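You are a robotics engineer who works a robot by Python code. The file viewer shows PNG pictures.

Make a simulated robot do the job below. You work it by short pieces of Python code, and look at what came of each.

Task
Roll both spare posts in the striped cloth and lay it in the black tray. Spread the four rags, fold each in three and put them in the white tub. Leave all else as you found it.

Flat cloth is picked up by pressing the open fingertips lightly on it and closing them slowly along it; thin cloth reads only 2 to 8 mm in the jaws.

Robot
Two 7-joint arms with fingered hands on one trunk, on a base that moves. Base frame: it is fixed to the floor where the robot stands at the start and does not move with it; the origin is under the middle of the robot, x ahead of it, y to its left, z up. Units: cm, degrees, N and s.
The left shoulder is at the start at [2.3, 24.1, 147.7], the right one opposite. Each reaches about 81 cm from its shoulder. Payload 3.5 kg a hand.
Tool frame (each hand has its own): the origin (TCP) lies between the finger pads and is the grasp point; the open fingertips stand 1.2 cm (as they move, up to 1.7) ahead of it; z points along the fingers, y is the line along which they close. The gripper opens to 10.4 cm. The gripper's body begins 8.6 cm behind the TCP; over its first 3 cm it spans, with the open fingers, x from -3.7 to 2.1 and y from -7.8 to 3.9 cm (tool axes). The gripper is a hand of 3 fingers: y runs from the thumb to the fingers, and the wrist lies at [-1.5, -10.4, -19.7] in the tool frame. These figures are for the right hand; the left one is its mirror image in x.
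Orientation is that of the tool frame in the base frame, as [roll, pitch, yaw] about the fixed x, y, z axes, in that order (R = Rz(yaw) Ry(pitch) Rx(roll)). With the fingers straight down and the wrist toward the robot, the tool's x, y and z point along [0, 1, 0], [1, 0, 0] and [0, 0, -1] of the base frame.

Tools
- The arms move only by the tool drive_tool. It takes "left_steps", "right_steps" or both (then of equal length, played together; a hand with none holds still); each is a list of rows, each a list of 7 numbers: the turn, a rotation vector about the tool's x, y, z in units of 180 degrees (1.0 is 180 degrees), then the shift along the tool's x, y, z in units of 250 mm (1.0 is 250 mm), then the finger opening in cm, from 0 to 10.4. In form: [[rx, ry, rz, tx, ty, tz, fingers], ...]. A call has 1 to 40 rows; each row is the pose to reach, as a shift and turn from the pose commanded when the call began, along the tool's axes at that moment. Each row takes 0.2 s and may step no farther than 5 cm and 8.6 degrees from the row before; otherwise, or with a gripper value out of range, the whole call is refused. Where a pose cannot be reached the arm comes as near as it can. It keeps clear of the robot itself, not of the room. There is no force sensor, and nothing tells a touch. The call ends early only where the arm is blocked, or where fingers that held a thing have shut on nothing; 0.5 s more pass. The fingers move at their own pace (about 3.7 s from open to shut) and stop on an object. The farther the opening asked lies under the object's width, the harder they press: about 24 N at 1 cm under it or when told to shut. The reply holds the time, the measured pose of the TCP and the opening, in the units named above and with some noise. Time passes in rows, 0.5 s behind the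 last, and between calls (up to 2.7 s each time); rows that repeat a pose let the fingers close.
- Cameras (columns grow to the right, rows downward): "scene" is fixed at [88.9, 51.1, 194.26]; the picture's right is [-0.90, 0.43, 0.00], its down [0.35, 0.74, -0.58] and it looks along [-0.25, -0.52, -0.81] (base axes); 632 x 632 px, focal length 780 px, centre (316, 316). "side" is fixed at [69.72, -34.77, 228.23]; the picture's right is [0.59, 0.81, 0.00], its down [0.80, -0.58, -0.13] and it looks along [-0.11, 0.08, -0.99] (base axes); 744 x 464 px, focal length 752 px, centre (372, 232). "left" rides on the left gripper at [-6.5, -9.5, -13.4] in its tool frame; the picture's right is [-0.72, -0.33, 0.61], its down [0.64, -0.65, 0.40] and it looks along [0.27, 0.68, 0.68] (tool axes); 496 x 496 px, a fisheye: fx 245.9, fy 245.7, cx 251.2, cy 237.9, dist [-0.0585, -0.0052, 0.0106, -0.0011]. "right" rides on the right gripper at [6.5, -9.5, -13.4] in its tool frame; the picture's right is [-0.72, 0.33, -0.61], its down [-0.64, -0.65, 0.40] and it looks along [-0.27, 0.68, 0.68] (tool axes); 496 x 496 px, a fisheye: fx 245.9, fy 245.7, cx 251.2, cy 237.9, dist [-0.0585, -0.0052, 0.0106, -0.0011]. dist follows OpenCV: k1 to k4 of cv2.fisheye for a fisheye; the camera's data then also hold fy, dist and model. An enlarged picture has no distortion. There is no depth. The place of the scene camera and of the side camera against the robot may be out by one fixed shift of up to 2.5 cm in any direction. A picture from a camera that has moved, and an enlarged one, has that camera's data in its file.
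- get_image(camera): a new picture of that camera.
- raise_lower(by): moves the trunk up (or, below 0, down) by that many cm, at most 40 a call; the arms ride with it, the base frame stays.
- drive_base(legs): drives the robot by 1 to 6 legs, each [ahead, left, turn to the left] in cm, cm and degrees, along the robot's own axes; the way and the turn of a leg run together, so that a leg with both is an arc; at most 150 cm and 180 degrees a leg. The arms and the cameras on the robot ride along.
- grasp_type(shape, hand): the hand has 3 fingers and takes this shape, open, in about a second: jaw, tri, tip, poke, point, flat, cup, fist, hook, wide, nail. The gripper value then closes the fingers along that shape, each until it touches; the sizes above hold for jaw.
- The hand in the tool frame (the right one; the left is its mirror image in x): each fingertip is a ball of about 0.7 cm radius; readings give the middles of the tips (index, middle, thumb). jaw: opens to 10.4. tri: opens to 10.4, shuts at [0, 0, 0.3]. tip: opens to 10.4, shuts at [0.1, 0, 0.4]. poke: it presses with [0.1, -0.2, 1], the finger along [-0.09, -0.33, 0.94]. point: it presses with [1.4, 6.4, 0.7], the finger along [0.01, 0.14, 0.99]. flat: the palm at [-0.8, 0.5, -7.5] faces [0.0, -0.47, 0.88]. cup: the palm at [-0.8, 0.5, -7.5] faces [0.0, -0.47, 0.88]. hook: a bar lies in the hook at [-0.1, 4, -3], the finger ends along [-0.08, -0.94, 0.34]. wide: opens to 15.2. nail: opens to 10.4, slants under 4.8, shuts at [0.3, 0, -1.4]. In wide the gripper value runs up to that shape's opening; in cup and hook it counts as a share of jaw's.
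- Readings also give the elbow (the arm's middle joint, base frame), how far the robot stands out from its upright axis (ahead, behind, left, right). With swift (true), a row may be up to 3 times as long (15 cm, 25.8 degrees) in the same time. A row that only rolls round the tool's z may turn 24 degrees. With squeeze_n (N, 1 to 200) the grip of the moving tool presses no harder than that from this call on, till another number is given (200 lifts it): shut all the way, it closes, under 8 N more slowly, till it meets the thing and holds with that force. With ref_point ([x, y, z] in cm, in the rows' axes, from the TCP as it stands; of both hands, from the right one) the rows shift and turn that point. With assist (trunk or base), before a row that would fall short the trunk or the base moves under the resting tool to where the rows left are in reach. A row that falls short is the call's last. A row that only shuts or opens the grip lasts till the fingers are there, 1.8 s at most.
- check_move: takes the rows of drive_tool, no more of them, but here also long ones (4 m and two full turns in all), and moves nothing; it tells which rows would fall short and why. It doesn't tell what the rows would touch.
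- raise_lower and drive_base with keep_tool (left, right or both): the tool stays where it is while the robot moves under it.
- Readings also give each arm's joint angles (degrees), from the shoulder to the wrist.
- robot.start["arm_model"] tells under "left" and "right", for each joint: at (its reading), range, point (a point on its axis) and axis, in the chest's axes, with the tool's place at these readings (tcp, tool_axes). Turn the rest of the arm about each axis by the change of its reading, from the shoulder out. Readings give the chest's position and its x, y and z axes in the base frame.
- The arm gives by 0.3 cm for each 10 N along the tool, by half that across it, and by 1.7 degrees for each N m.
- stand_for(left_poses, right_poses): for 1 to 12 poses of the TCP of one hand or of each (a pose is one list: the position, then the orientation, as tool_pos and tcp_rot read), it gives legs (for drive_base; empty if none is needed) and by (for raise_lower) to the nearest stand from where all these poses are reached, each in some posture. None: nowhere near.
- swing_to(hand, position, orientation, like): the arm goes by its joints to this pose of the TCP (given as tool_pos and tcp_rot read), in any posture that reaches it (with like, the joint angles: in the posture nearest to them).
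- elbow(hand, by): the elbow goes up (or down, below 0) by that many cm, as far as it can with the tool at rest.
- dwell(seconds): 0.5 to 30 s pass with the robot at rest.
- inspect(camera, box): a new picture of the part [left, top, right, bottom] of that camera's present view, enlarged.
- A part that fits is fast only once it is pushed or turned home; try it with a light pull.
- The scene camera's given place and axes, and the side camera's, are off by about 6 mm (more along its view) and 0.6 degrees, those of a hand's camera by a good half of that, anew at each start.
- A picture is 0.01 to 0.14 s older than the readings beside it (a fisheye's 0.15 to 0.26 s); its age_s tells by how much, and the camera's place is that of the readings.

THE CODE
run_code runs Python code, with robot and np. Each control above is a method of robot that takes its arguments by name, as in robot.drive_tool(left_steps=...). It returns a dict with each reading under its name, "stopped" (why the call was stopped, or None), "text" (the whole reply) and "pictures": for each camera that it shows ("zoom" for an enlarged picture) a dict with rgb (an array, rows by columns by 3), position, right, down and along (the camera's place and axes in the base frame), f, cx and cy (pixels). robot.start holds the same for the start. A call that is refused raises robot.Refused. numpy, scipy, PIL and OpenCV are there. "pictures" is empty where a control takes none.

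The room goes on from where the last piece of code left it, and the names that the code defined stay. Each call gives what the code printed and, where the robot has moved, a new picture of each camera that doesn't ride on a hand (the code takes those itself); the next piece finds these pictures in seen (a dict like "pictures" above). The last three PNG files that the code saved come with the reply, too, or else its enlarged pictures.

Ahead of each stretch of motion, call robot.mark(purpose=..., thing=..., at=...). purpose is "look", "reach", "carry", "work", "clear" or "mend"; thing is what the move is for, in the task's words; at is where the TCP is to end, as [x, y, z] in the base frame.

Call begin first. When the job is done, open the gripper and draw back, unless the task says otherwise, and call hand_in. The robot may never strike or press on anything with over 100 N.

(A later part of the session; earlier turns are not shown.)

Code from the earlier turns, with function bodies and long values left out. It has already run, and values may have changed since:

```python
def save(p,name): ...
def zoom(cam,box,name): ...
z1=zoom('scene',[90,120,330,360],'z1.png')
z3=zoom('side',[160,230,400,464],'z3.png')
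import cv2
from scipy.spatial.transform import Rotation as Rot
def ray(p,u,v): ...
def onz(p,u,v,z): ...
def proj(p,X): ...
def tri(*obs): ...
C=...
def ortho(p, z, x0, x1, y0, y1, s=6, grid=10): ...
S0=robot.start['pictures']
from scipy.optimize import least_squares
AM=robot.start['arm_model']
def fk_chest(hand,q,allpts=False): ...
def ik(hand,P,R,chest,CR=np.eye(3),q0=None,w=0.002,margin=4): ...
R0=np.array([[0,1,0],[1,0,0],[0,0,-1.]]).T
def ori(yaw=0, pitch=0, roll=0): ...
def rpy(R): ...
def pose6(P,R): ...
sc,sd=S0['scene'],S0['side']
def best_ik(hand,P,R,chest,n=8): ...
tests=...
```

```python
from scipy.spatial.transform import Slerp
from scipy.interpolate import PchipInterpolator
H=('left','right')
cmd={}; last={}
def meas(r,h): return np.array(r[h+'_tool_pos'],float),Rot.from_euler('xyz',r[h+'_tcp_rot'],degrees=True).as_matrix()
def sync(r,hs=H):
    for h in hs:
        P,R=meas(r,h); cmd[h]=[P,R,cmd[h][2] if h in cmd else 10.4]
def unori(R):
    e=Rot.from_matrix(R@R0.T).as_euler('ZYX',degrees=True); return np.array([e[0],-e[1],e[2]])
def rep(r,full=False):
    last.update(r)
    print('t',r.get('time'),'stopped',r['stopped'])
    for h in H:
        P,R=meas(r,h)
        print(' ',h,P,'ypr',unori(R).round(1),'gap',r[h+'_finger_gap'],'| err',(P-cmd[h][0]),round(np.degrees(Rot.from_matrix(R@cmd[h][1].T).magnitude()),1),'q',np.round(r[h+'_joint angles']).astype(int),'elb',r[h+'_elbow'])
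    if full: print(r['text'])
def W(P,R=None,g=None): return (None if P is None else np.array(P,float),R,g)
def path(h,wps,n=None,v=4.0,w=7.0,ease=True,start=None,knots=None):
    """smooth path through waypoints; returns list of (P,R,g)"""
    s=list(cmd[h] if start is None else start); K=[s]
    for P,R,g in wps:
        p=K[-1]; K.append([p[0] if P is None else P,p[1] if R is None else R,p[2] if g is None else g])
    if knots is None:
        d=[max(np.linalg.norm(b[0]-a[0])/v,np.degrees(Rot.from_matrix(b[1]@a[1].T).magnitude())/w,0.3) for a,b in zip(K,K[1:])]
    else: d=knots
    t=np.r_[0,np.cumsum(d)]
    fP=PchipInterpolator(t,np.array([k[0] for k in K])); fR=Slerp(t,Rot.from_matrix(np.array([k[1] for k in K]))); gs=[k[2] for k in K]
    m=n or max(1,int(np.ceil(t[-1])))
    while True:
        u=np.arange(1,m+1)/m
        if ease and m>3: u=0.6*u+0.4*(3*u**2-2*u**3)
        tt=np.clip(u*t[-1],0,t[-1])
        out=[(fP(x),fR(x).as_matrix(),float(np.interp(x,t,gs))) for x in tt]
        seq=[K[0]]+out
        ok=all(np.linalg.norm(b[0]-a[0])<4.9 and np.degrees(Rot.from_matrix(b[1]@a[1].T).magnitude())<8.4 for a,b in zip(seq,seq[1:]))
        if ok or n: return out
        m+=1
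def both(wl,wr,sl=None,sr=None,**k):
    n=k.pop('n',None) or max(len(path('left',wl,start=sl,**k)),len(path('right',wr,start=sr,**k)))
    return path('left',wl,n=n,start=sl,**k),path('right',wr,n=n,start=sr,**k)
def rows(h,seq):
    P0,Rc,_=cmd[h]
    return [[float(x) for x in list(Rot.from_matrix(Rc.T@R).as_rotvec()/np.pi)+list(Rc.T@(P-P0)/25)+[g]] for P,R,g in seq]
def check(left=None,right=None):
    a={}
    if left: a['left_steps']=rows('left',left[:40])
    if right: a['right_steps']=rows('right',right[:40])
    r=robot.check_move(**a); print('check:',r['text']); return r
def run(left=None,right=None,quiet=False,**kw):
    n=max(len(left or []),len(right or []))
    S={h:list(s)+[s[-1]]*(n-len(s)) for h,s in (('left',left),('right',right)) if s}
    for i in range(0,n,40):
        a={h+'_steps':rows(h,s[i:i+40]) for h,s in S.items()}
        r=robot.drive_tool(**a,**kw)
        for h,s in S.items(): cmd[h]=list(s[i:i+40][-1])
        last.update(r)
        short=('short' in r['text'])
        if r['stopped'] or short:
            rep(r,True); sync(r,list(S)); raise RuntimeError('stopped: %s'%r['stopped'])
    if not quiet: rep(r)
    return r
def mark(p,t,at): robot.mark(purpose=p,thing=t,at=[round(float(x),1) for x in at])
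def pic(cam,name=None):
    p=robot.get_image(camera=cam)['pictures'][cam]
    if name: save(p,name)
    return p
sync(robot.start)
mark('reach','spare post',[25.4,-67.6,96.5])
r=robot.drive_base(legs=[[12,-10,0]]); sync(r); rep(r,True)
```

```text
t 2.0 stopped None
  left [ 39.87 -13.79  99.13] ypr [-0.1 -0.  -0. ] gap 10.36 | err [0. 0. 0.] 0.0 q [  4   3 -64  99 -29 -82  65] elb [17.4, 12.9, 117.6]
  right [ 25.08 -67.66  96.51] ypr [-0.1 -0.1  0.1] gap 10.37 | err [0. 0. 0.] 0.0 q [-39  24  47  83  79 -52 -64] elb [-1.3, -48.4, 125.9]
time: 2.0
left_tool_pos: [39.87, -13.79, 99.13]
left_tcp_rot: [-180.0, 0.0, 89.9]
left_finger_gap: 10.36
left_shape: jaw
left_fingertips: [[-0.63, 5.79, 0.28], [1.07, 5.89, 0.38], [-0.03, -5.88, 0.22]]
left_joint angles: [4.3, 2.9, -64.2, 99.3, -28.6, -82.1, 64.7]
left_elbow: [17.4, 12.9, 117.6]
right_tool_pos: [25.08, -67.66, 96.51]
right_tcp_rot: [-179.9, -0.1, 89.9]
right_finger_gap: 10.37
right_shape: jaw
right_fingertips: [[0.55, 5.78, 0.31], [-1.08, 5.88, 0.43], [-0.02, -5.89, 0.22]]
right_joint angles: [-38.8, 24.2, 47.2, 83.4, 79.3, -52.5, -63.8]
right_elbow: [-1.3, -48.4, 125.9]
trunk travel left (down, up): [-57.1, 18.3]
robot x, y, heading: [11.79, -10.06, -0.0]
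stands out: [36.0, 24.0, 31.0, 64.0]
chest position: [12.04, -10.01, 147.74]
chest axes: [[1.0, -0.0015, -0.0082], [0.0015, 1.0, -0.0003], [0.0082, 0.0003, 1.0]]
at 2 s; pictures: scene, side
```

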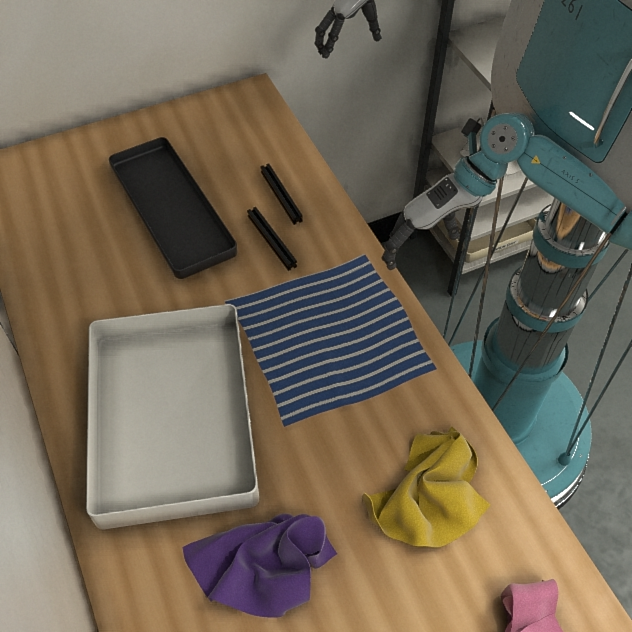

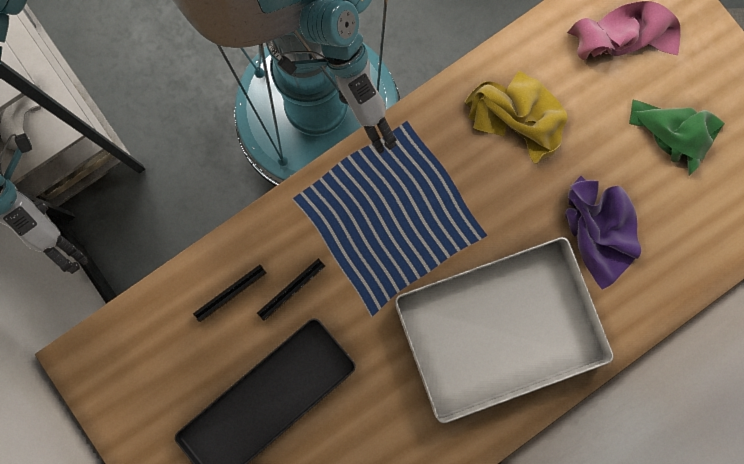

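```python
sl,sr=both([W([45,4,114],ori(-30),4.0)],[W([53.6,-42.7,110],ori(5.7),5.0)])
check(sl,sr)
mark('reach','spare post',[53.6,-42.7,90])
run(sl,sr)
print(last['left_fingertips'],last['right_fingertips'])
r=robot.raise_lower(by=-20); sync(r); rep(r,True)
pr=pic('right','z1.png'); pl=pic('left','z2.png')
```

```text
check: every row is in reach
left fingertips at the last pose, as now bent (base frame): [[49.8, 0.6, 113.7], [50.7, 2.0, 113.6], [39.9, 6.9, 113.8]]
right fingertips at the last pose, as now bent (base frame): [[59.4, -41.6, 109.7], [59.6, -43.3, 109.6], [47.8, -43.3, 109.8]]
t 4.7 stopped None
  left [ 45.01   3.93 114.03] ypr [-30.    0.2   0. ] gap 4.19 | err [ 0.01 -0.07  0.03] 0.2 q [ 16  44 -42 137  27 -78  31] elb [22.5, 33.4, 126.0]
  right [ 53.72 -42.74 109.96] ypr [ 5.5 -0.1 -0.3] gap 4.86 | err [ 0.12 -0.04 -0.04] 0.4 q [  2  20   8 115  24 -80  -3] elb [17.4, -44.9, 119.6]
[[-0.59, 2.61, 0.37], [1.14, 2.7, 0.35], [0.02, -2.92, 0.31]] [[0.68, 2.88, 0.48], [-1.1, 3.08, 0.44], [-0.09, -3.19, 0.24]]
t 7.8 stopped None
  left [45.06  3.96 94.03] ypr [-29.9   0.1   0. ] gap 4.23 | err [0. 0. 0.] 0.0 q [ 13  42 -37 141  23 -81  29] elb [22.4, 32.7, 104.5]
  right [ 53.66 -42.77  90.06] ypr [ 5.5  0.1 -0.3] gap 4.93 | err [0. 0. 0.] 0.0 q [ -1  31   3 120  29 -75   8] elb [17.0, -49.9, 101.7]
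time: 7.8
left_tool_pos: [45.06, 3.96, 94.03]
left_tcp_rot: [179.9, 0.0, 60.1]
left_finger_gap: 4.23
left_shape: jaw
left_fingertips: [[-0.55, 2.69, 0.41], [1.14, 2.75, 0.31], [0.05, -2.77, 0.2]]
left_joint angles: [12.9, 41.5, -37.3, 141.4, 23.4, -81.4, 28.7]
left_elbow: [22.4, 32.7, 104.5]
right_tool_pos: [53.66, -42.77, 90.06]
right_tcp_rot: [179.9, 0.3, 95.5]
right_finger_gap: 4.93
right_shape: jaw
right_fingertips: [[0.6, 3.21, 0.42], [-1.08, 3.25, 0.37], [0.02, -3.34, 0.33]]
right_joint angles: [-0.9, 31.3, 3.0, 119.9, 28.8, -74.9, 7.7]
right_elbow: [17.0, -49.9, 101.7]
trunk travel left (down, up): [-37.1, 38.3]
robot x, y, heading: [11.8, -10.07, -0.0]
stands out: [49.0, 24.0, 50.0, 47.0]
chest position: [14.57, -10.07, 127.76]
chest axes: [[0.997, -0.0014, -0.0772], [0.0015, 1.0, 0.0], [0.0772, -0.0001, 0.997]]
at 8 s; pictures: scene, side, z1.png, z2.png
```

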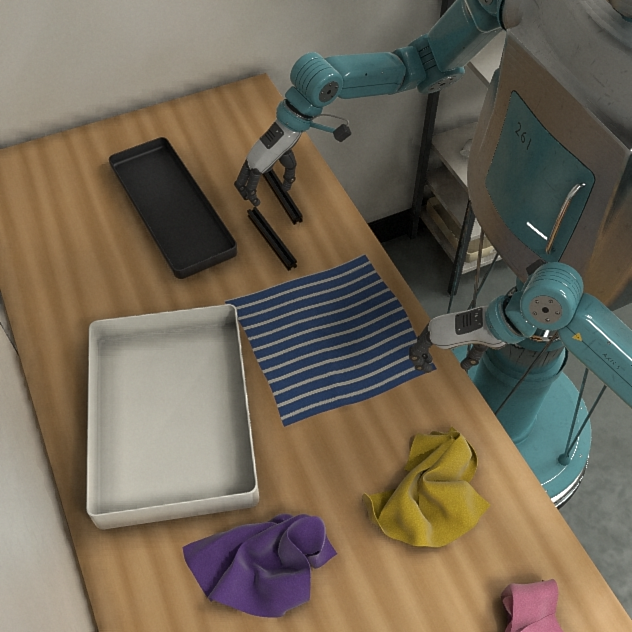

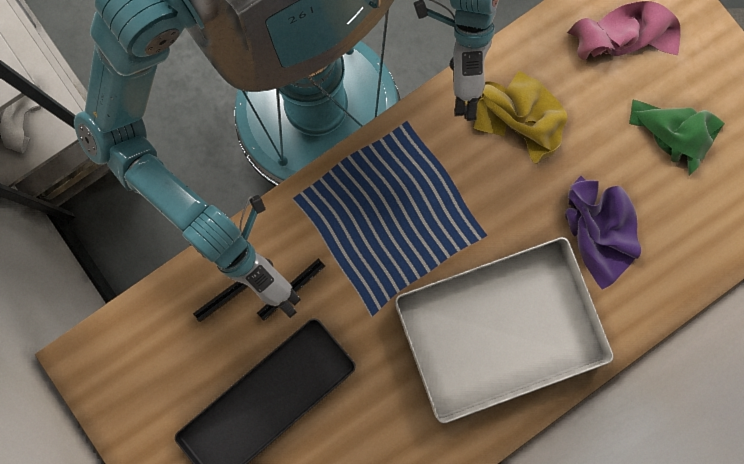

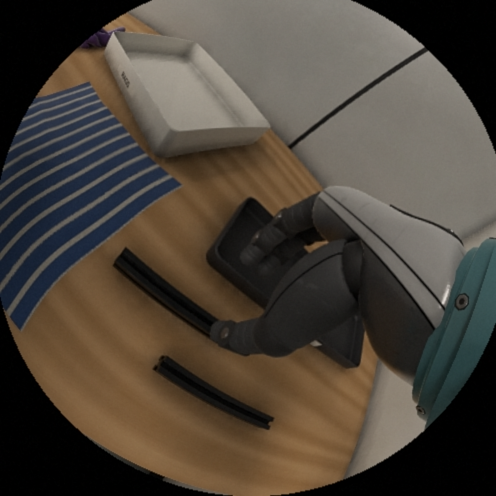

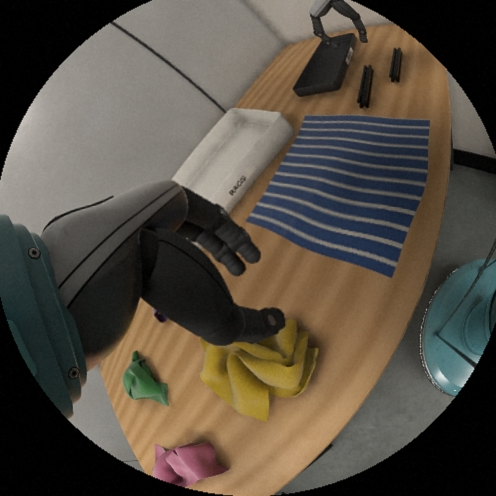

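```python
def crops(items,half=12,k=10,name='z1.png'):
    tiles=[]
    for p,u,v in items:
        M=np.array([[k,0,-k*(u-half)],[0,k,-k*(v-half)]],float)
        t=cv2.warpAffine(np.ascontiguousarray(p['rgb']),M,(2*half*k,2*half*k),flags=cv2.INTER_CUBIC)
        cv2.drawMarker(t,(half*k,half*k),(255,0,0),cv2.MARKER_CROSS,14,1); tiles.append(t)
    while len(tiles)%4: tiles.append(np.zeros_like(tiles[0]))
    save(np.vstack([np.hstack(tiles[i:i+4]) for i in range(0,len(tiles),4)]),name)
it=[(pr,22,330),(pr,181,185),(pr,90,82),(pl,430,120),(pl,304,116),(pl,248,220),(pl,391,277)]
crops(it)
for k,i in (('A',0),('B',1),('C',2)): print(k,tri(it[i],C[k][3]),tri(it[i],C[k][2]),tri(it[i],it[3+i]),tri(it[i],C[k][1]))
print('D',tri(it[6],C['D'][2]),tri(it[6],C['D'][3]),tri(it[6],C['D'][1]))
```

```text
A (array([ 39.17, -31.18,  78.36]), [0.05, 0.05]) (array([ 39.29, -31.26,  78.69]), [0.07, 0.07]) (array([ 39.28, -31.18,  78.26]), [0.11, 0.11]) (array([ 39.65, -32.15,  82.49]), [0.27, 0.27])
B (array([ 67.08, -31.98,  78.34]), [0.02, 0.02]) (array([ 67.06, -31.89,  78.75]), [0.3, 0.3]) (array([ 67.83, -31.8 ,  78.07]), [0.37, 0.37]) (array([ 67.14, -32.45,  78.37]), [0.49, 0.49])
C (array([67.91, -4.4 , 78.52]), [0.1, 0.1]) (array([67.97, -4.47, 78.61]), [0.15, 0.15]) (array([67.89, -4.47, 78.42]), [0.05, 0.05]) (array([67.7 , -4.68, 78.65]), [0.05, 0.05])
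D (array([40.07, -3.18, 78.15]), [0.02, 0.02]) (array([39.95, -3.12, 78.16]), [0.15, 0.15]) (array([39.54, -3.42, 78.9 ]), [0.54, 0.54])
at 8 s; pictures: z1.png
```

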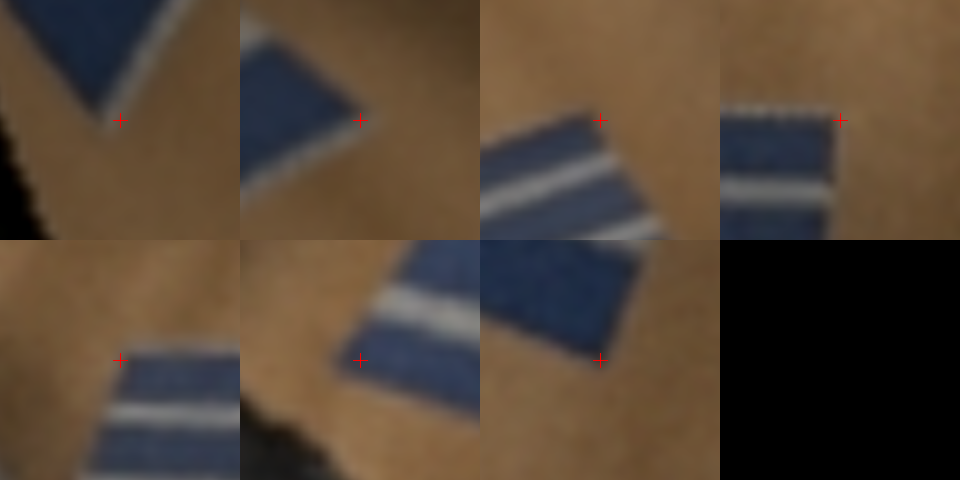

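```python
CAL={c:np.zeros(6) for c in ('scene','side','left','right')}
def adj(p,cam,x=None):
    x=CAL[cam] if x is None else x
    M=np.array([p['right'],p['down'],p['along']],float).T
    U,_,Vt=np.linalg.svd(M); M=U@Vt
    q=dict(p); q['position']=np.array(p['position'])+M@x[:3]
    M=M@Rot.from_rotvec(np.radians(x[3:])).as_matrix()
    q['right'],q['down'],q['along']=M.T; return q
OBS=[]
for k,o in C.items():
    for cam,(p,u,v) in zip(('scene','side','left','right'),o): OBS.append((k,cam,p,u,v,1.5))
for k,cam,p,u,v in [('A','right',pr,20.6,331.5),('B','right',pr,182.3,185),('C','right',pr,89.2,81),('A','left',pl,429.7,118.7),('B','left',pl,304.8,114.3),('C','left',pl,245.3,221),('D','left',pl,391.3,278)]: OBS.append((k,cam,p,u,v,0.7))
for k,a1,a2 in [('p1',(461,118),(205,172)),('p2',(547,257),(339,77)),('p3',(426,233),(333,171)),('p4',(533,379),(455,64))]:
    OBS+= [(k,'scene',z1,*a1,2.5),(k,'side',z3,*a2,2.5)]
def BA():
    names=sorted({o[0] for o in OBS}); cams=list(CAL)
    X0=np.array([tri(*[(o[2],o[3],o[4]) for o in OBS if o[0]==n])[0] for n in names])
    def f(x):
        cal={c:x[6*i:6*i+6] for i,c in enumerate(cams)}; X=x[24:-1].reshape(-1,3); zc=x[-1]; r=[]
        for k,cam,p,u,v,s in OBS: r+=list((proj(adj(p,cam,cal[cam]),X[names.index(k)])[0]-[u,v])/s)
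        for c in cams: r+=list(cal[c]/(np.array([.8,.8,1.2,.5,.5,.5]) if c in('scene','side') else np.array([.25,.25,.3,.3,.3,.3])))
        for i,n in enumerate(names):
            if n in 'ABCD' or n.startswith('f'): r.append((X[i,2]-zc)/0.05)
            if n.startswith('p'): r.append((X[i,2]-zc-1.85)/0.15)
        return np.array(r)
    s=least_squares(f,np.r_[np.zeros(24),X0.ravel(),78.4])
    for i,c in enumerate(cams): CAL[c]=s.x[6*i:6*i+6]; print(c,CAL[c])
    cov=np.linalg.inv(s.jac.T@s.jac); print('z cloth',s.x[-1],np.sqrt(cov[-1,-1]),'rms',np.sqrt(np.mean(s.fun**2)))
    return dict(zip(names,s.x[24:-1].reshape(-1,3)))
PT=BA(); print(PT)
def pic(cam,name=None):
    p=adj(robot.get_image(camera=cam)['pictures'][cam],cam)
    if name: save(p,name)
    return p
def zoom(cam,box,name=None):
    p=adj(robot.inspect(camera=cam,box=[int(round(b)) for b in box])['pictures']['zoom'],cam)
    if name: save(p,name)
    return p
save(ortho(adj(pr,'right'),80.2,40,62,-66,-28,s=20,grid=2),'z1.png')
save(ortho(adj(z3,'side'),80.2,40,62,-66,-28,s=20,grid=2),'z2.png')
```

```text
scene [-0.14  0.73  0.42 -0.17  0.04 -0.39]
side [ 0.33  0.01  1.34 -0.04  0.25  0.04]
left [ 0.07 -0.09 -0.   -0.13 -0.04  0.08]
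right [ 0.22 -0.21  0.21  0.14 -0.   -0.08]
z cloth 78.43603058440372 0.2781273990384462 rms 0.46196332096080495
{'A': array([ 39.36, -31.25,  78.44]), 'B': array([ 67.76, -32.1 ,  78.44]), 'C': array([68.28, -4.1 , 78.46]), 'D': array([39.9 , -3.14, 78.42]), 'p1': array([ 47.81, -59.84,  80.29]), 'p2': array([ 47.78, -43.82,  80.26]), 'p3': array([ 55.01, -49.68,  80.29]), 'p4': array([ 53.46, -33.73,  80.23])}
at 8 s; pictures: z1.png, z2.png
```

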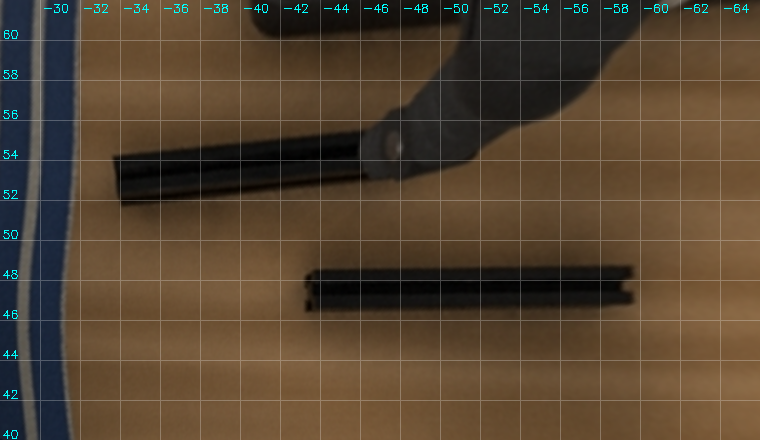

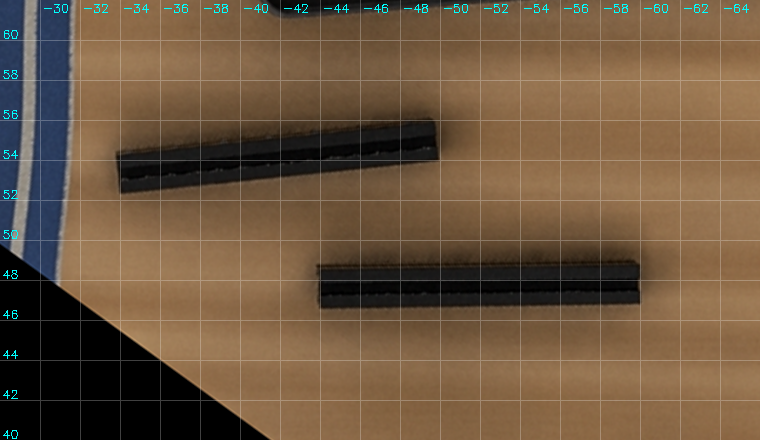

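```python
ZT=78.3
mark('reach','spare post',[54.1,-41.7,79.9])
s=path('right',[W([54.1,-41.7,84],ori(5.8),4.6),W([54.1,-41.7,79.95],None,4.4)],v=2.5)
s+=[(s[-1][0],s[-1][1],0.6)]
r=run(right=s,squeeze_n=15); print(r['text'])
pr=pic('right','z1.png')
```

```text
t 10.6 stopped None
  left [45.08  3.95 93.99] ypr [-29.9  -0.   -0. ] gap 4.23 | err [ 0.02 -0.01 -0.04] 0.1 q [ 13  42 -37 141  23 -81  29] elb [22.4, 32.6, 104.4]
  right [ 54.08 -41.63  79.9 ] ypr [6.  0.1 0.2] gap 1.39 | err [-0.02  0.07 -0.05] 0.3 q [ -3  26  -3 104  24 -57   3] elb [16.0, -47.1, 100.2]
time: 10.6
left_tool_pos: [45.08, 3.95, 93.99]
left_tcp_rot: [-180.0, 0.0, 60.1]
left_finger_gap: 4.23
left_shape: jaw
left_fingertips: [[-0.55, 2.69, 0.41], [1.14, 2.75, 0.31], [0.05, -2.77, 0.2]]
left_joint angles: [12.9, 41.5, -37.4, 141.3, 23.4, -81.4, 28.7]
left_elbow: [22.4, 32.6, 104.4]
right_tool_pos: [54.08, -41.63, 79.9]
right_tcp_rot: [179.9, -0.2, 96.0]
right_finger_gap: 1.39
right_shape: jaw
right_fingertips: [[0.66, 1.28, 0.38], [-1.06, 1.37, 0.42], [0.05, -1.58, 0.34]]
right_joint angles: [-2.7, 25.8, -2.8, 103.7, 23.8, -56.9, 2.7]
right_elbow: [16.0, -47.1, 100.2]
right joints allow a turn about the tool's z of: [50.0, -190.0]
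trunk travel left (down, up): [-37.1, 38.3]
robot x, y, heading: [11.81, -10.07, -0.0]
stands out: [48.0, 24.0, 50.0, 44.0]
chest position: [14.59, -10.07, 127.75]
chest axes: [[0.997, -0.0015, -0.0773], [0.0015, 1.0, 0.0], [0.0773, -0.0001, 0.997]]
at 11 s; pictures: scene, side, z1.png
```

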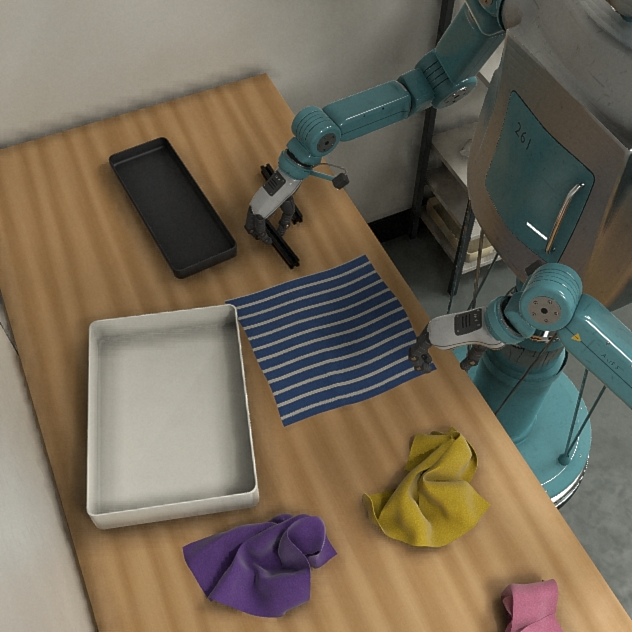

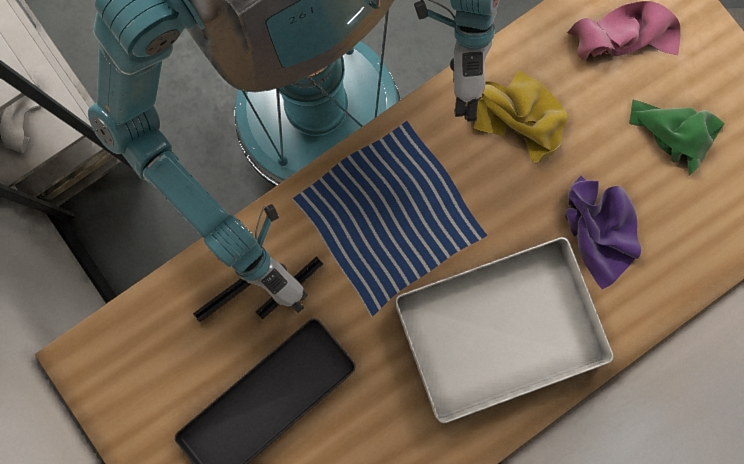

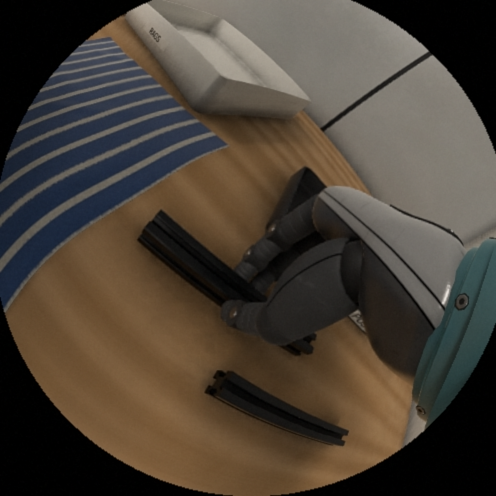

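```python
SX,SY=50.3,-17.2
mark('carry','spare post',[SX,SY,80.15])
s=path('right',[W([54.0,-41,83.5]),W([52,-29,85]),W([SX,SY-0.5,83],ori(0)),W([SX,SY,80.2])],v=2.6)
check(right=s)
r=run(right=s)
pr=pic('right','z1.png'); pl=zoom('left',[290,60,450,220],'z2.png')
```

```text
check: every row is in reach
right fingertips at the last pose, as now bent (base frame): [[51.5, -16.4, 79.8], [51.6, -18.2, 79.8], [48.6, -17.1, 79.9]]
t 13.4 stopped None
  left [45.09  3.95 93.99] ypr [-29.9   0.1   0. ] gap 4.23 | err [ 0.03 -0.01 -0.04] 0.0 q [ 13  42 -37 141  24 -82  29] elb [22.4, 32.6, 104.4]
  right [ 50.18 -17.16  80.22] ypr [ 0.2 -0.1  0.4] gap 1.36 | err [-0.12  0.04  0.02] 0.5 q [  8  13 -45 107 -15 -74  48] elb [20.4, -38.9, 97.8]
at 13 s; pictures: scene, side, z1.png, z2.png
```

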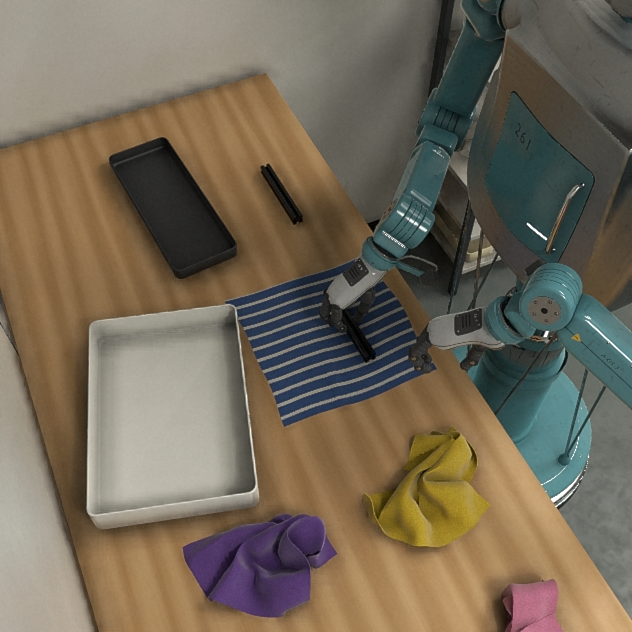

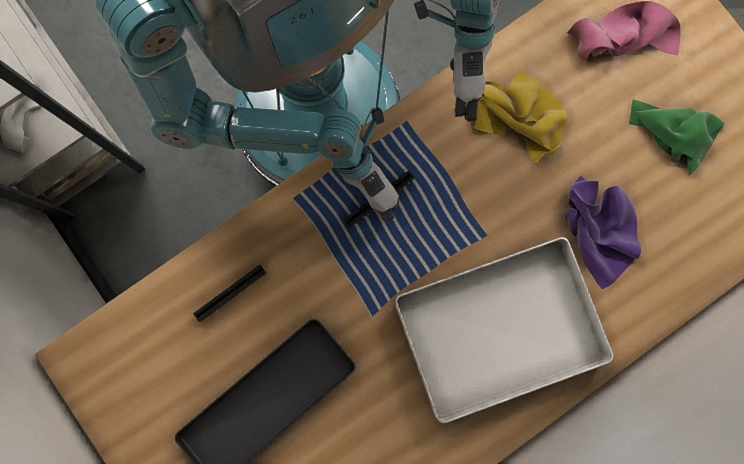

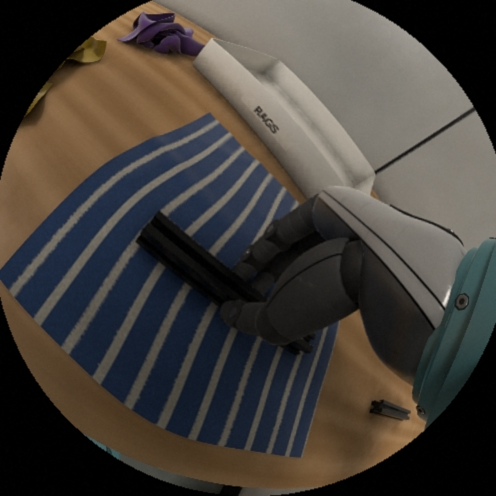

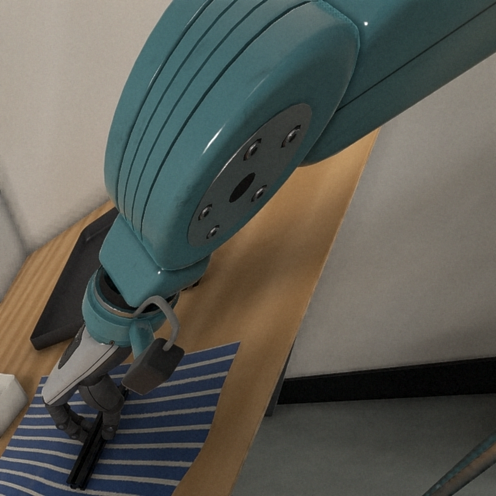

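```python
P,R,g=cmd['right']
mark('reach','spare post',[47.8,-51.7,79.95])
s=[(P,R,4.2)]
s+=path('right',[W([SX,SY-1,84.5]),W([49,-35,86.5]),W([47.8,-51.2,84],ori(0.4)),W([47.8,-51.7,79.95])],v=3.2,start=s[-1])
s+=[(s[-1][0],s[-1][1],0.6)]
r=run(right=s); print(r['right_fingertips'])
pr=pic('right','z1.png')
zs=zoom('side',[270,110,500,320]); save(ortho(zs,80.4,36,70,-36,2,s=20,grid=2),'z2.png')
```

```text
t 19.5 stopped None
  left [45.09  3.95 93.98] ypr [-29.9  -0.   -0. ] gap 4.23 | err [ 0.03 -0.01 -0.05] 0.1 q [ 13  42 -37 142  24 -82  29] elb [22.5, 32.6, 104.3]
  right [ 47.81 -51.67  79.79] ypr [ 0.7 -0.1  0.5] gap 1.55 | err [ 0.01  0.03 -0.16] 0.6 q [-18  59 -10 105  31 -34  32] elb [13.0, -59.7, 111.7]
[[0.45, 1.41, 0.37], [-1.06, 1.37, 0.42], [0.05, -1.58, 0.34]]
at 20 s; pictures: scene, side, z1.png, z2.png
```

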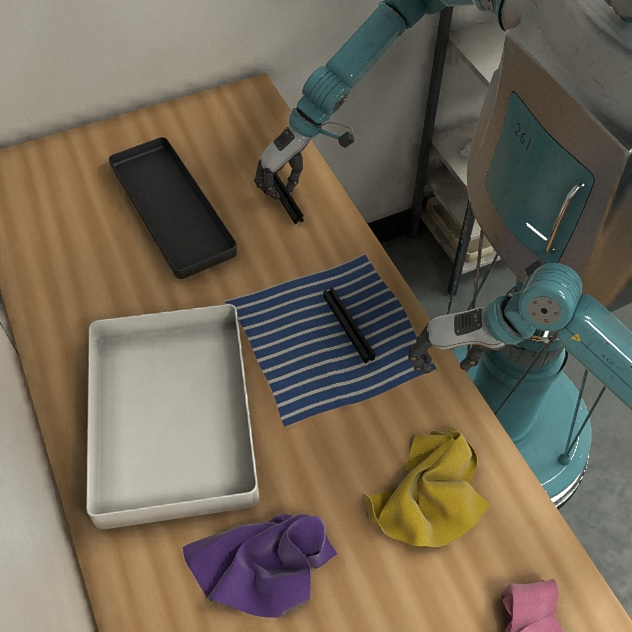

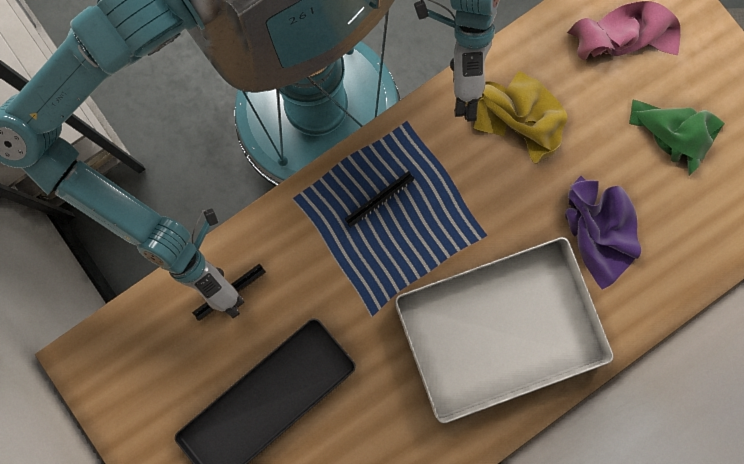

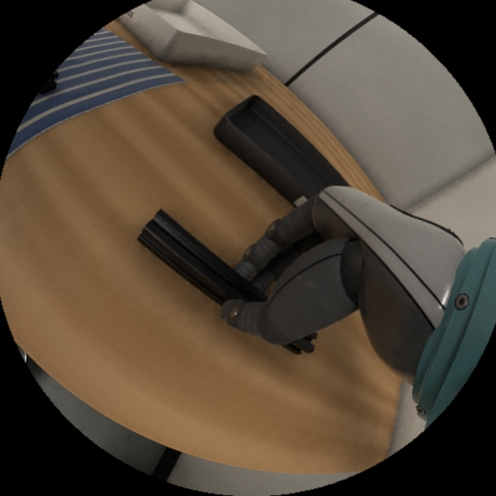

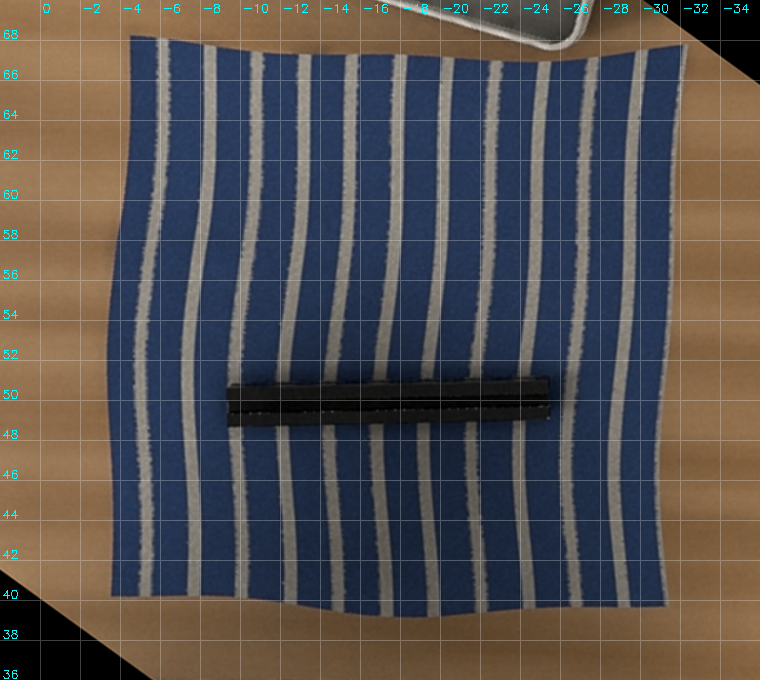

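```python
mark('carry','spare post',[SX,SY,82.1])
s=path('right',[W([47.9,-51,84]),W([49,-36,87]),W([SX,SY-1,85],ori(0.3)),W([SX,SY,83.2])],v=2.8)
s+=path('right',[W([SX,SY,82.08])],n=2,start=s[-1])
r=run(right=s)
pr=pic('right','z1.png'); zs=zoom('scene',[300,270,420,390],'z2.png')
```

```text
t 23.3 stopped None
  left [45.09  3.96 93.98] ypr [-29.9  -0.   -0. ] gap 4.23 | err [ 0.03  0.   -0.05] 0.1 q [ 13  42 -37 141  23 -81  29] elb [22.4, 32.6, 104.4]
  right [ 50.18 -17.18  82.1 ] ypr [ 0.7 -0.1  0.5] gap 1.48 | err [-0.12  0.02  0.02] 0.6 q [  9  13 -45 110 -14 -78  47] elb [20.7, -39.1, 98.0]
at 23 s; pictures: scene, side, z1.png, z2.png
```

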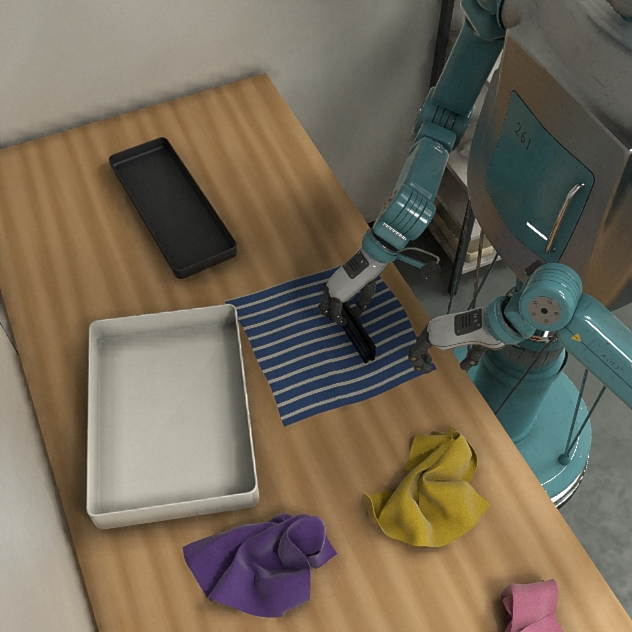

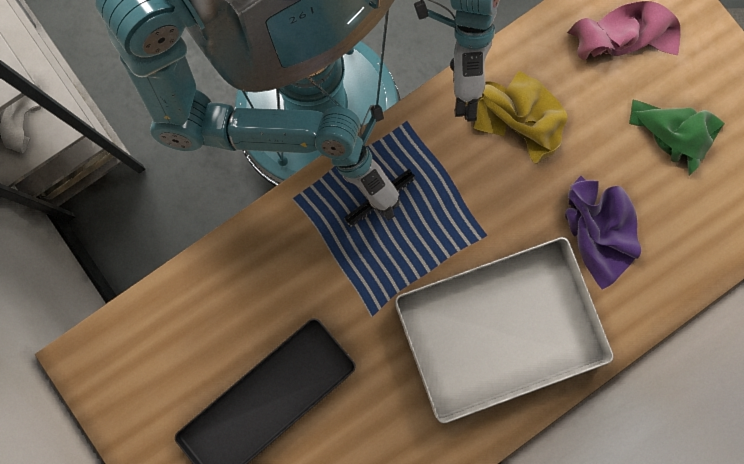

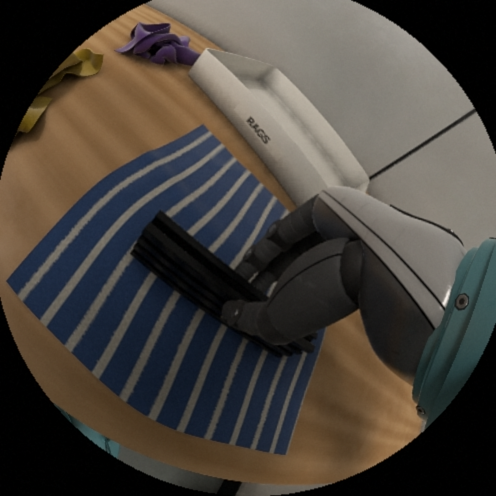

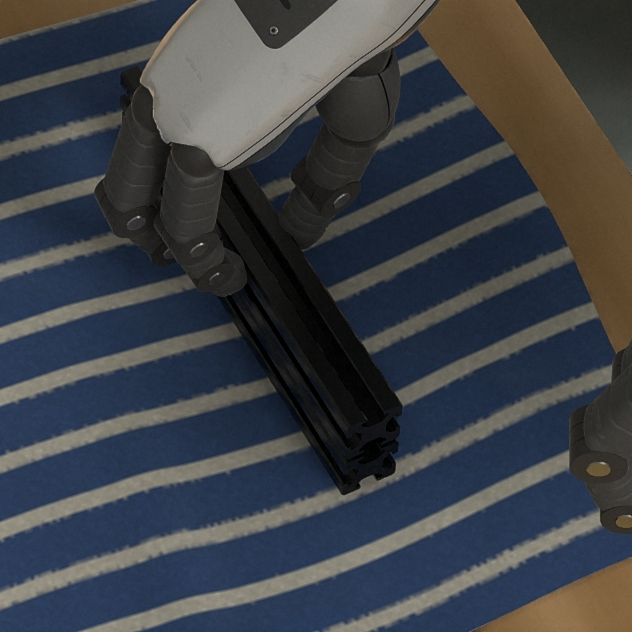

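```python
P,R,g=cmd['right']
s0=[(P,R,3.6)]
wl=[W([43.5,-3,87],ori(-12),2.8),W([42.1,-6.6,82],ori(0)),W([42.1,-6.6,80.3])]
wr=[W([SX-0.3,SY-0.8,86]),W([44,-26,85.5],ori(0),2.8),W([41.7,-27.8,82]),W([41.7,-27.8,80.3])]
sl,sr=both(wl,wr,sr=s0[-1],v=2.5)
sl=[tuple(cmd['left'])]+sl; sr=s0+sr
r=check(sl,sr); print(len(sl))
```

```text
check: every row is in reach
left fingertips at the last pose, as now bent (base frame): [[44.7, -7.2, 79.8], [44.7, -5.5, 79.9], [39.2, -6.6, 80.1]]
right fingertips at the last pose, as now bent (base frame): [[43.0, -27.3, 79.9], [43.1, -28.9, 79.9], [40.0, -27.9, 80.0]]
10
at 23 s; pictures: scene, side
```

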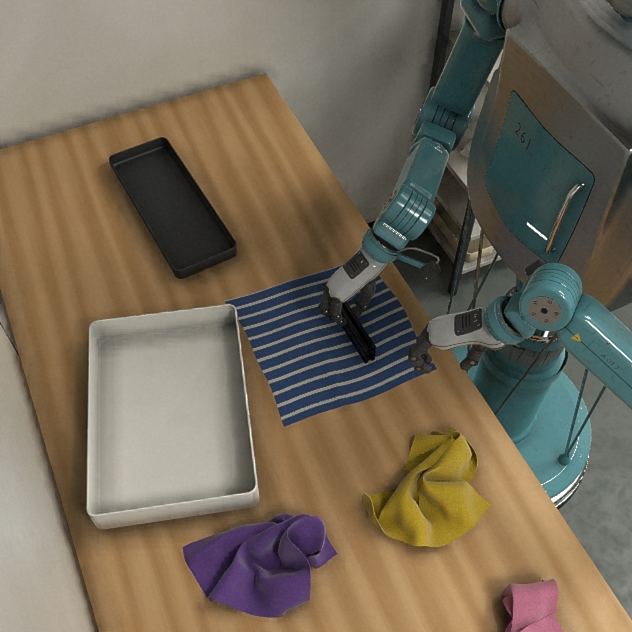

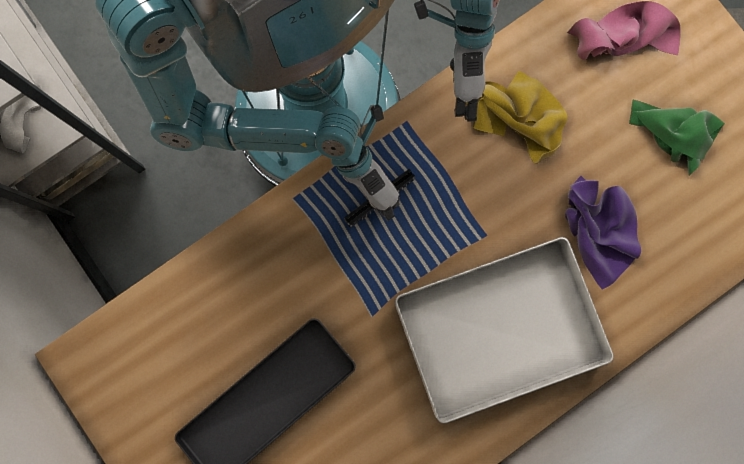

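```python
sl,sr=both(wl,wr,sr=s0[-1],v=1.9)
sl=[tuple(cmd['left'])]+sl; sr=s0+sr
sl+=path('left',[W([42.1,-6.6,79.45])],n=2,start=sl[-1]); sr+=path('right',[W([41.7,-27.8,79.45])],n=2,start=sr[-1])
mark('reach','striped cloth',[41.7,-27.8,79.45])
r=run(sl,sr); print(r['left_fingertips'],r['right_fingertips'])
def handviews(name='z1.png',hs=H,box=(150,200,330,380)):
    ims=[]
    for h in hs:
        b=box if h=='right' else (500-box[2],box[1],500-box[0],box[3])
        ims.append(zoom(h,b)['rgb'])
    save(np.hstack(ims),name)
handviews()
zs=zoom('scene',[290,240,460,410],'z2.png')
```

```text
t 27.5 stopped None
  left [42.05 -6.6  79.39] ypr [-0.3  0.1  0.1] gap 2.93 | err [-0.05  0.   -0.06] 0.3 q [  1  13 -56 112 -27 -79  58] elb [16.4, 18.4, 97.6]
  right [ 41.6  -27.78  79.45] ypr [ 0.2 -0.2  0.2] gap 2.77 | err [-0.1   0.02  0.  ] 0.3 q [-12  33 -37 124 -14 -66  52] elb [11.4, -49.0, 101.7]
[[-0.59, 2.02, 0.37], [1.1, 2.07, 0.32], [-0.05, -2.21, 0.31]] [[0.64, 2.08, 0.38], [-1.06, 2.25, 0.48], [0.02, -2.19, 0.35]]
at 28 s; pictures: scene, side, z1.png, z2.png
```

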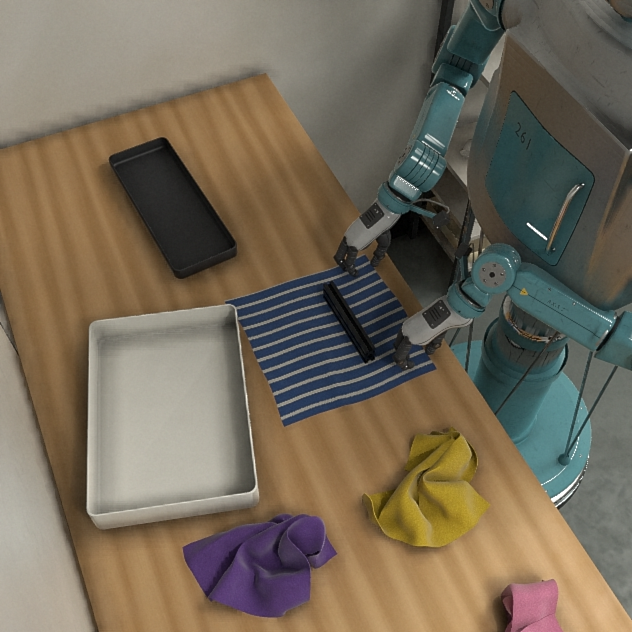

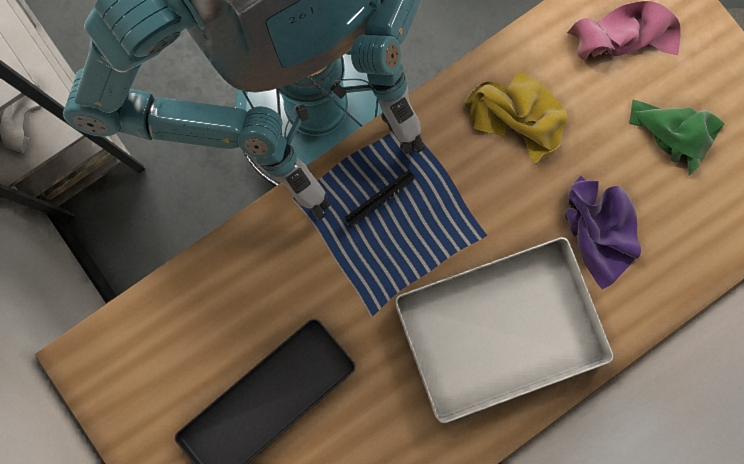

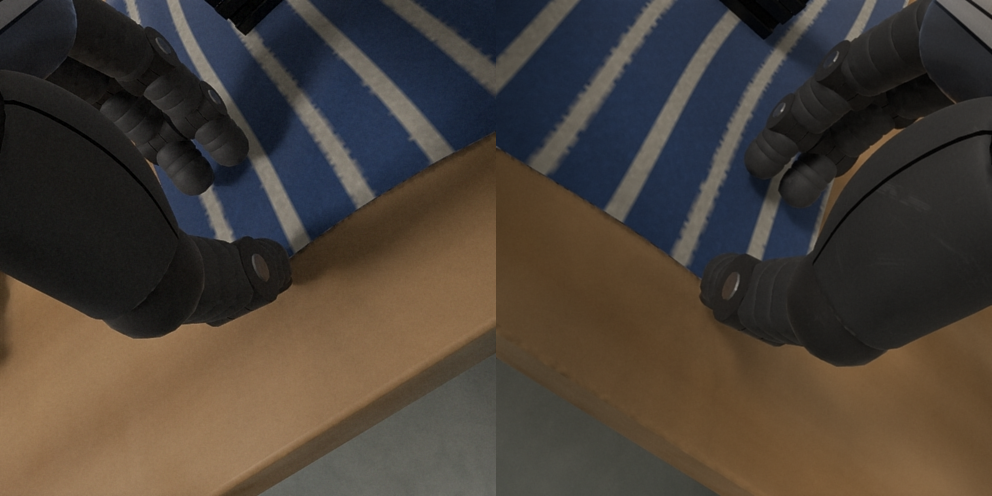

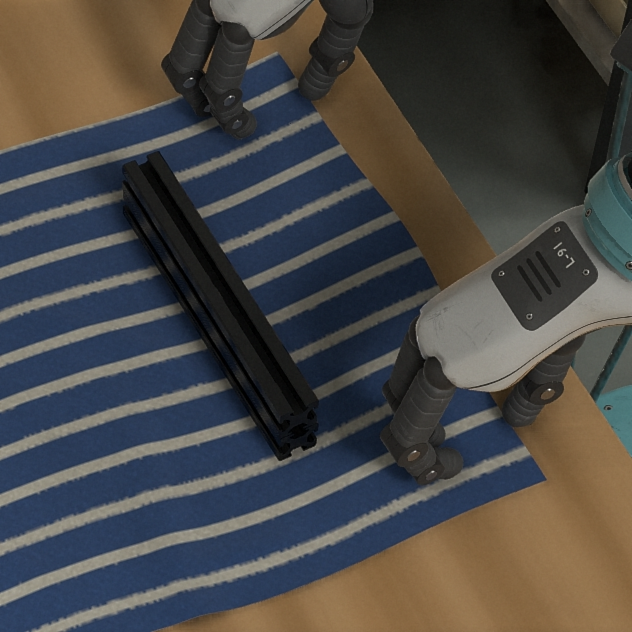

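```python
def dz(d,hs=H,n=1):
    return {h:path(h,[W(cmd[h][0]+[0,0,d])],n=n) for h in hs}
r=run(**dz(-0.3)); print(r['left_fingertips'],r['right_fingertips'])
handviews()
```

```text
t 28.2 stopped None
  left [42.04 -6.6  79.22] ypr [-0.3 -0.  -0. ] gap 2.93 | err [-0.06  0.    0.07] 0.3 q [  1  13 -56 111 -27 -78  58] elb [16.4, 18.4, 97.6]
  right [ 41.66 -27.76  79.24] ypr [ 0.2 -0.1  0.2] gap 2.77 | err [-0.04  0.04  0.09] 0.3 q [-11  33 -38 124 -14 -66  53] elb [11.7, -49.2, 101.8]
[[-0.59, 2.02, 0.37], [1.1, 2.07, 0.32], [-0.05, -2.21, 0.31]] [[0.64, 2.08, 0.38], [-1.11, 2.11, 0.38], [0.02, -2.19, 0.35]]
at 28 s; pictures: scene, side, z1.png
```

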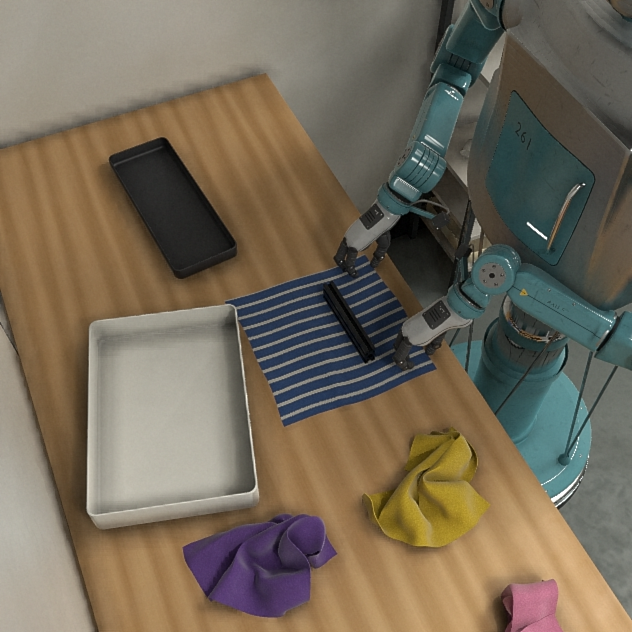

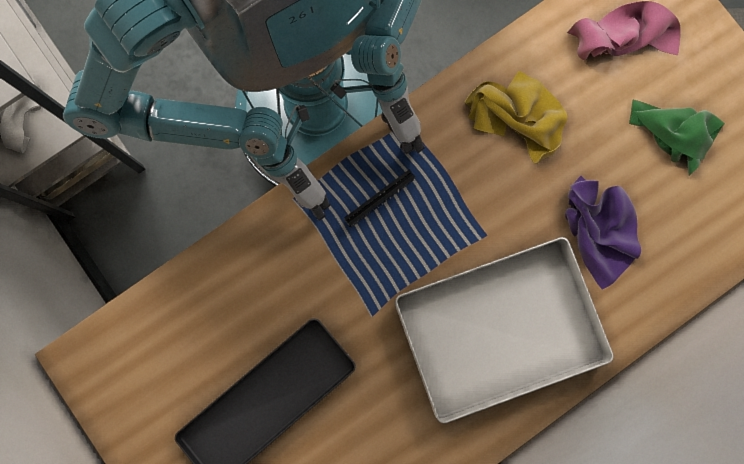

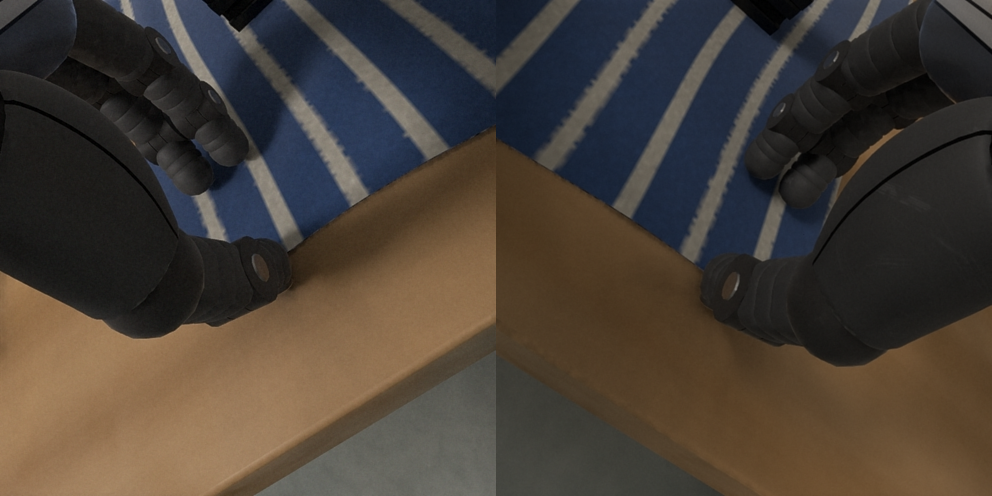

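```python
def closing(h,g0,n,dzz=0.0,g1=0.0,start=None):
    P,R,_=cmd[h] if start is None else start
    return [(P+[0,0,dzz],R,float(g)) for g in np.linspace(g0,g1,n+1)[1:]]
mark('reach','striped cloth',[41.7,-27.8,79.0])
r=run(closing('left',2.8,8,-0.15),closing('right',2.8,8,-0.15),squeeze_n=20); print(r['left_fingertips'],r['right_fingertips'])
handviews(); zs=zoom('scene',[290,240,460,410],'z2.png')
```

```text
t 31.7 stopped None
  left [42.09 -6.69 79.18] ypr [-0.3  0.2 -0.1] gap 0.31 | err [-0.01 -0.09  0.18] 0.4 q [  1  13 -56 111 -27 -78  58] elb [16.4, 18.4, 97.6]
  right [ 41.72 -27.77  79.24] ypr [ 0.2 -0.   0.2] gap 0.0 | err [0.02 0.03 0.24] 0.3 q [-11  33 -38 124 -14 -65  53] elb [11.7, -49.2, 101.8]
[[-0.4, 0.98, 0.38], [1.03, 0.47, 0.14], [0.05, -0.13, 0.05]] [[0.5, 0.35, 0.4], [-1.14, -0.03, 0.29], [-0.08, -0.19, 0.33]]
at 32 s; pictures: scene, side, z1.png, z2.png
```

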